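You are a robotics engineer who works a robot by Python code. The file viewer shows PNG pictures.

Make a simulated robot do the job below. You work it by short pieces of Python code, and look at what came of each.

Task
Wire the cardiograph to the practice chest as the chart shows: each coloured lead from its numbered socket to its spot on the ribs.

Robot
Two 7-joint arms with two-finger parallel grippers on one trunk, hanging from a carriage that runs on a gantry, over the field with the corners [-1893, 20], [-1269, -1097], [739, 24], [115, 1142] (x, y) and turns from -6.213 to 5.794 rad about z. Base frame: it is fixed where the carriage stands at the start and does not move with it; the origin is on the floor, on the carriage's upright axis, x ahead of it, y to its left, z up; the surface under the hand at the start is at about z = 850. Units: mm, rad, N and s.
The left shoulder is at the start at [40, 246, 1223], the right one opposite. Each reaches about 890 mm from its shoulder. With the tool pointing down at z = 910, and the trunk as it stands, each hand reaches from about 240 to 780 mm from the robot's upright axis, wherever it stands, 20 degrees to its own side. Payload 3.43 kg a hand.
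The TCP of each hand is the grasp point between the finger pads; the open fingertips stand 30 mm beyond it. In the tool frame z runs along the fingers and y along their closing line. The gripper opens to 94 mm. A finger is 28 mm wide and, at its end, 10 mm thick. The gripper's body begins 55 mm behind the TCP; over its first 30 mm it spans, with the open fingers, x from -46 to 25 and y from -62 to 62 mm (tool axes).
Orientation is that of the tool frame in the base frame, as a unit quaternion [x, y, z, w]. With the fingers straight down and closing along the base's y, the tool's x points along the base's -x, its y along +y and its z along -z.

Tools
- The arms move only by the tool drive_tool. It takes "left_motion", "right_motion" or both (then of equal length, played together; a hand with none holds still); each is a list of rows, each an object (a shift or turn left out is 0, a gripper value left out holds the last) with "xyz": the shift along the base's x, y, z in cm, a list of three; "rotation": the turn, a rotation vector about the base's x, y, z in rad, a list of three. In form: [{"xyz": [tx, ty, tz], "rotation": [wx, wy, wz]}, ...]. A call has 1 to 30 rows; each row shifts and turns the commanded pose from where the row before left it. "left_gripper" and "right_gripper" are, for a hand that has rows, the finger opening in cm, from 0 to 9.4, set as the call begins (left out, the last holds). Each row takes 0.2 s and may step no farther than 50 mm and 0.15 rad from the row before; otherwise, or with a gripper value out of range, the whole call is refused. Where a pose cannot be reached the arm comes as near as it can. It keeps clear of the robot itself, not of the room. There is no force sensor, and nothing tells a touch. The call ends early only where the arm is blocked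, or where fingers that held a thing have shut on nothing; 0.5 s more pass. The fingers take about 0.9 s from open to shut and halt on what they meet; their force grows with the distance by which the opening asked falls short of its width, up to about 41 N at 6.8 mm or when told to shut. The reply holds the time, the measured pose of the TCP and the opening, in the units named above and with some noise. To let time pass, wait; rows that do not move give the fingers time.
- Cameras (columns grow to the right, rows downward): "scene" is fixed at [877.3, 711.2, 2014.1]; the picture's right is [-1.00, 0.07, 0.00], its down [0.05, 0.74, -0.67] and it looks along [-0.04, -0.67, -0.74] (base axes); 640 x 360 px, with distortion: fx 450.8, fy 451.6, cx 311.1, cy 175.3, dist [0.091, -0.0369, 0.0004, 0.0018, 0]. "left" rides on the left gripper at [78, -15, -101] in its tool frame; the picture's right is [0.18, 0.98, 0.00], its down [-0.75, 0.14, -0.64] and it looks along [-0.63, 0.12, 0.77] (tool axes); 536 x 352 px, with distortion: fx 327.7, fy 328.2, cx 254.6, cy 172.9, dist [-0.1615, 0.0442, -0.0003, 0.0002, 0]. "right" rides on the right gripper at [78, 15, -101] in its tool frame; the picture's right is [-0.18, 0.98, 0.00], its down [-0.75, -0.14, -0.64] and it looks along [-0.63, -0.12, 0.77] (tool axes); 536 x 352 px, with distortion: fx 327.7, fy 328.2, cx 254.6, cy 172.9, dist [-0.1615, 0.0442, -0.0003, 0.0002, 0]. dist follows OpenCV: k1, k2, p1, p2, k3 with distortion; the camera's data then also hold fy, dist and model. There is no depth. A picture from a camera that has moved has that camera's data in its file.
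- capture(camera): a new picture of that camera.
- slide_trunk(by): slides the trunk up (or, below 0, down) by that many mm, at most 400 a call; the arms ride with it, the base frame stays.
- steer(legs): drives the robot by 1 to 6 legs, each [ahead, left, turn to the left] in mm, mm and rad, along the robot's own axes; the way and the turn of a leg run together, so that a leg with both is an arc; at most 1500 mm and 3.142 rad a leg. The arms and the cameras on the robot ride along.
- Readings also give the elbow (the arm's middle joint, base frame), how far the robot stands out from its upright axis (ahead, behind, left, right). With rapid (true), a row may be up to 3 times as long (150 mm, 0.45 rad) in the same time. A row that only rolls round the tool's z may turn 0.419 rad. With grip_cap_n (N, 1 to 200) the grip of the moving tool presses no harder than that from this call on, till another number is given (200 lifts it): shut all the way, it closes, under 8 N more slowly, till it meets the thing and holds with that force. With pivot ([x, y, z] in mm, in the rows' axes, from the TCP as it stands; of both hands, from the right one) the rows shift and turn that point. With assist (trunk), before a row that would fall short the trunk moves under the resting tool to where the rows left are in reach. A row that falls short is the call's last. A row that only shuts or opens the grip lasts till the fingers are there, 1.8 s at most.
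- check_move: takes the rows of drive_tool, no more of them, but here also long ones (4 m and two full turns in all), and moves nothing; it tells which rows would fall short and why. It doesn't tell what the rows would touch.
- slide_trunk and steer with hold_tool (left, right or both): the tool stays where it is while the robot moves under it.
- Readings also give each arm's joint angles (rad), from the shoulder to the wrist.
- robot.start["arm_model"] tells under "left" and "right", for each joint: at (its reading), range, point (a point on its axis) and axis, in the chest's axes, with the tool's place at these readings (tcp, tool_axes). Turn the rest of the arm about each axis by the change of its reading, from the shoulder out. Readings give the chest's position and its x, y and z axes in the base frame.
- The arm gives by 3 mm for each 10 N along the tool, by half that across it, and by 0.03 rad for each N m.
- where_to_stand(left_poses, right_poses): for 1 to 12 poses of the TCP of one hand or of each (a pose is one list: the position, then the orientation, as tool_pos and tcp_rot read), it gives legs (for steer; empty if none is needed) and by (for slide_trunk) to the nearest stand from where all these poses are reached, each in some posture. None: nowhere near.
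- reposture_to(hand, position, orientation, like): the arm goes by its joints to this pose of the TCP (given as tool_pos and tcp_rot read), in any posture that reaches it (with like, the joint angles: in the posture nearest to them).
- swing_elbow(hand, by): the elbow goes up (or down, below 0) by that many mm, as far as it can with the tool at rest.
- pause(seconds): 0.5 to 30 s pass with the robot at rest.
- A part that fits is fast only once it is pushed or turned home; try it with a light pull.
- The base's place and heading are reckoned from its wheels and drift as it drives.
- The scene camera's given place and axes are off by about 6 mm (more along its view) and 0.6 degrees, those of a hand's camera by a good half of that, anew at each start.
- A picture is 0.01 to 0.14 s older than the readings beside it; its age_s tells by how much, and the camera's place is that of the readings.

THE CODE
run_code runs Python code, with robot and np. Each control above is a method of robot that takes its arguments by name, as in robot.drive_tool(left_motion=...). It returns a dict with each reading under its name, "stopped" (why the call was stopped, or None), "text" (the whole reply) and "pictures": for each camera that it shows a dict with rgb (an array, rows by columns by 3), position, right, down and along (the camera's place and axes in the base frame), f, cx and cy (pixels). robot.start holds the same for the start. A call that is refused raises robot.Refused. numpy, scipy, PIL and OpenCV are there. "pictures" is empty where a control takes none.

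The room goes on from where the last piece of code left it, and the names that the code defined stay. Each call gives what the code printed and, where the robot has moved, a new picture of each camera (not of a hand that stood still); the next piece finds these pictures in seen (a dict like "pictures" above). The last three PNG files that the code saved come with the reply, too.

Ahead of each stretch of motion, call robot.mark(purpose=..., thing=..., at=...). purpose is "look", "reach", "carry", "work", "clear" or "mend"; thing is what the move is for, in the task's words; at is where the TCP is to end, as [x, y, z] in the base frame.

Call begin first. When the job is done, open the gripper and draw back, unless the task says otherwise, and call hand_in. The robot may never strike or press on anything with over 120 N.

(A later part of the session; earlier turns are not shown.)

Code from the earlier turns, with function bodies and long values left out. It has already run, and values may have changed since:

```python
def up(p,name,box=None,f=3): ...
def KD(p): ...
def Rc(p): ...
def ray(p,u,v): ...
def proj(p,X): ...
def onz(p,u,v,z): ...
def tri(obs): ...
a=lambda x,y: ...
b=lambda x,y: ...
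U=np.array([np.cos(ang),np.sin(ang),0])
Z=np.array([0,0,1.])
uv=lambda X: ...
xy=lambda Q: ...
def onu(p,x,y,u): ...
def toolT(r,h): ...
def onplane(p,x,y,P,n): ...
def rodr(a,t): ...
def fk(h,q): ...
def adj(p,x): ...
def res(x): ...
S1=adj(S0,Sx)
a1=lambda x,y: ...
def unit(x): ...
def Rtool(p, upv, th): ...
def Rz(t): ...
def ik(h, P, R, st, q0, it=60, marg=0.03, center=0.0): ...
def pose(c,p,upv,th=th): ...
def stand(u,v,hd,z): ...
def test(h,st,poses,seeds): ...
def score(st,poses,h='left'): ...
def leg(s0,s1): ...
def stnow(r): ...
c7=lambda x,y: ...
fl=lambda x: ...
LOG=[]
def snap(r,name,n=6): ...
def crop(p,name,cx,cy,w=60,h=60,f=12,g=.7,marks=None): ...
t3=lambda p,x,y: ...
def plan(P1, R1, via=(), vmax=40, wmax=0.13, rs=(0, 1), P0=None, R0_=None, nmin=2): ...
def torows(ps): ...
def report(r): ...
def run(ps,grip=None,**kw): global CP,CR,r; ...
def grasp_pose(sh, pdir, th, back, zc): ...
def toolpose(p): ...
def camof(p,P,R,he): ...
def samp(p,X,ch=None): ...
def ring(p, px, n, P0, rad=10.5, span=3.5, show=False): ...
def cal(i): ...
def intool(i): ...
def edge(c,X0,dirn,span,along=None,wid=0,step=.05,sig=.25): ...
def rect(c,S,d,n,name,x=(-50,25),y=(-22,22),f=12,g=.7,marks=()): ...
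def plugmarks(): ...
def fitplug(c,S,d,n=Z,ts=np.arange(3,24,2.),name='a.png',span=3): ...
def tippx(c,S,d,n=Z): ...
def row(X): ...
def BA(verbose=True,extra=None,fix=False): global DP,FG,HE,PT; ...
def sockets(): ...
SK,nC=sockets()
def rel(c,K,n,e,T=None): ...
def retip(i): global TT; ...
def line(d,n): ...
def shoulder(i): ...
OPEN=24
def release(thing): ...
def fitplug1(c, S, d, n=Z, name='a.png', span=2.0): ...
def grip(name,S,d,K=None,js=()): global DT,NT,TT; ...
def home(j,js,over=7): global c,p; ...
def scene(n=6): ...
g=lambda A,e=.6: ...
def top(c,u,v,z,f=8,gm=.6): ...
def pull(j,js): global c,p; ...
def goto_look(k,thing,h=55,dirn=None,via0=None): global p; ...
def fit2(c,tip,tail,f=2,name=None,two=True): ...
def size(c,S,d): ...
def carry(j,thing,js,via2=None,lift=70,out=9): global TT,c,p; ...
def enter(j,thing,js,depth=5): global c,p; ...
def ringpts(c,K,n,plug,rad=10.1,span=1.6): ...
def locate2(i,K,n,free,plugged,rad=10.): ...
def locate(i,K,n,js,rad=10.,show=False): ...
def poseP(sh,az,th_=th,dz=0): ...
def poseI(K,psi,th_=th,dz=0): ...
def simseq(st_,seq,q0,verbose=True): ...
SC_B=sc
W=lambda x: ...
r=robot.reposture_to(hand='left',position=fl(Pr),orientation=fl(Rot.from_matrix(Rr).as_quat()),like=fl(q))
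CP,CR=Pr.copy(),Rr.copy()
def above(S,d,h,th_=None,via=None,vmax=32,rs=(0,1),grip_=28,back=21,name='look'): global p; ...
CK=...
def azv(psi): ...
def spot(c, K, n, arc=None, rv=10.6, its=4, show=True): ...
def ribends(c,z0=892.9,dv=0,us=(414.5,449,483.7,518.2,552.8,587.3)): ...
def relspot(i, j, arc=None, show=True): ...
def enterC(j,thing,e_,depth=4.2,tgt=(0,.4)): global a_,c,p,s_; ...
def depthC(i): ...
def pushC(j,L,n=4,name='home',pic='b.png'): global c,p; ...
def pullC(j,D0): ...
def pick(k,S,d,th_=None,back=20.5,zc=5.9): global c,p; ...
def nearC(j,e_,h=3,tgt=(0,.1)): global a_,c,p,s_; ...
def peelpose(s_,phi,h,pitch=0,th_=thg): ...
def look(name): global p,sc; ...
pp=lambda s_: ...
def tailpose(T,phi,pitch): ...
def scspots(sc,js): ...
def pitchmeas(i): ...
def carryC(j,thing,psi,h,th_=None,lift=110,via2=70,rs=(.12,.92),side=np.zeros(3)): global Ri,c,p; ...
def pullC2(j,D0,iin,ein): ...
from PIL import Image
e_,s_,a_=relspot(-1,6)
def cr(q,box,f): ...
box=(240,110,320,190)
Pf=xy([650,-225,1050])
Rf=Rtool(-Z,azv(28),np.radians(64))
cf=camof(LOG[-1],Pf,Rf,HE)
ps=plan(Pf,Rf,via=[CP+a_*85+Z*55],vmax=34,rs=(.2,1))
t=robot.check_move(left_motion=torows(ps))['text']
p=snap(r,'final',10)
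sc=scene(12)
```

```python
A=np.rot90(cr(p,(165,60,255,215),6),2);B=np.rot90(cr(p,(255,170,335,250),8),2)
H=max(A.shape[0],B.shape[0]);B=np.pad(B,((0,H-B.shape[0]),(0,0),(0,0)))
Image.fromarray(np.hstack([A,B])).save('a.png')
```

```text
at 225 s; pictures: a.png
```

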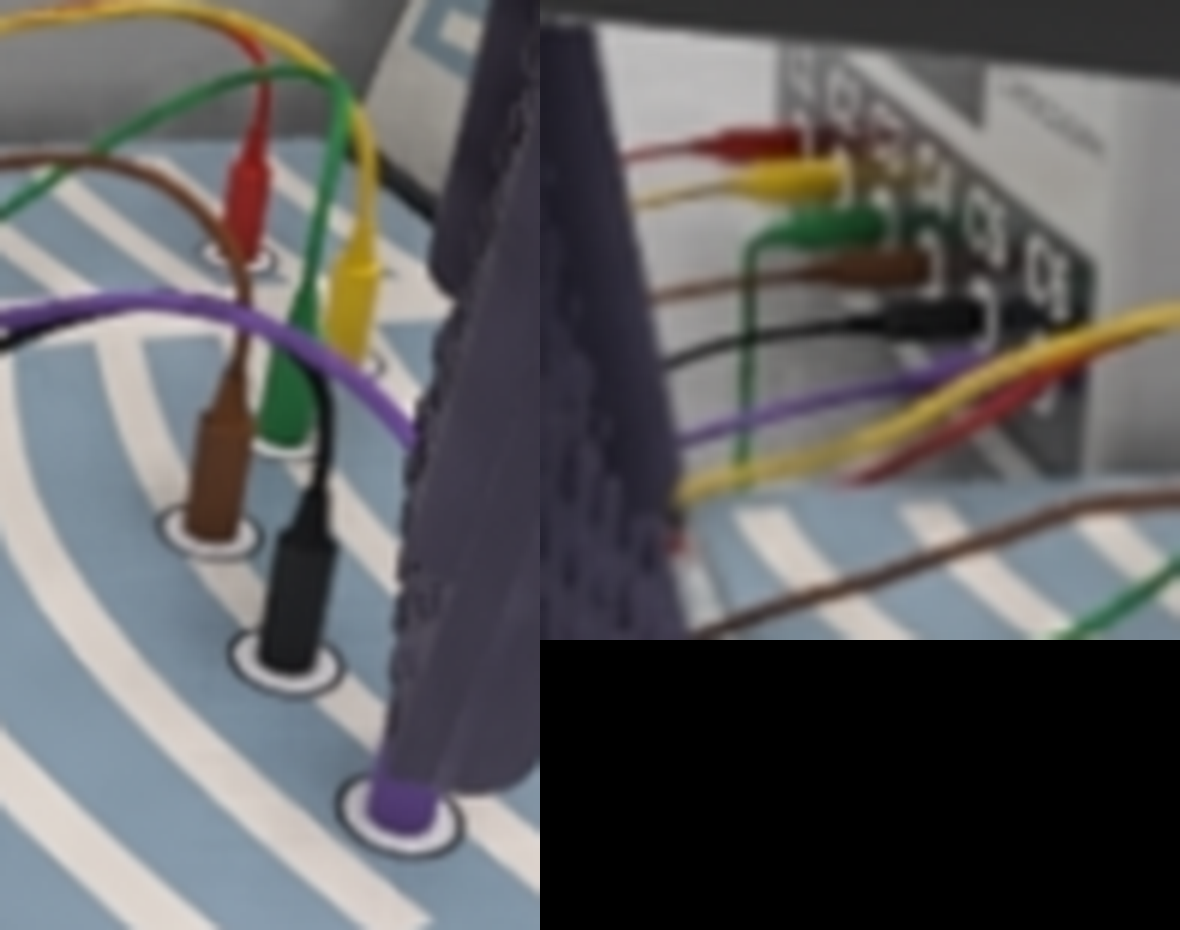

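Request:
hand_in()

```text
Handed in.
```

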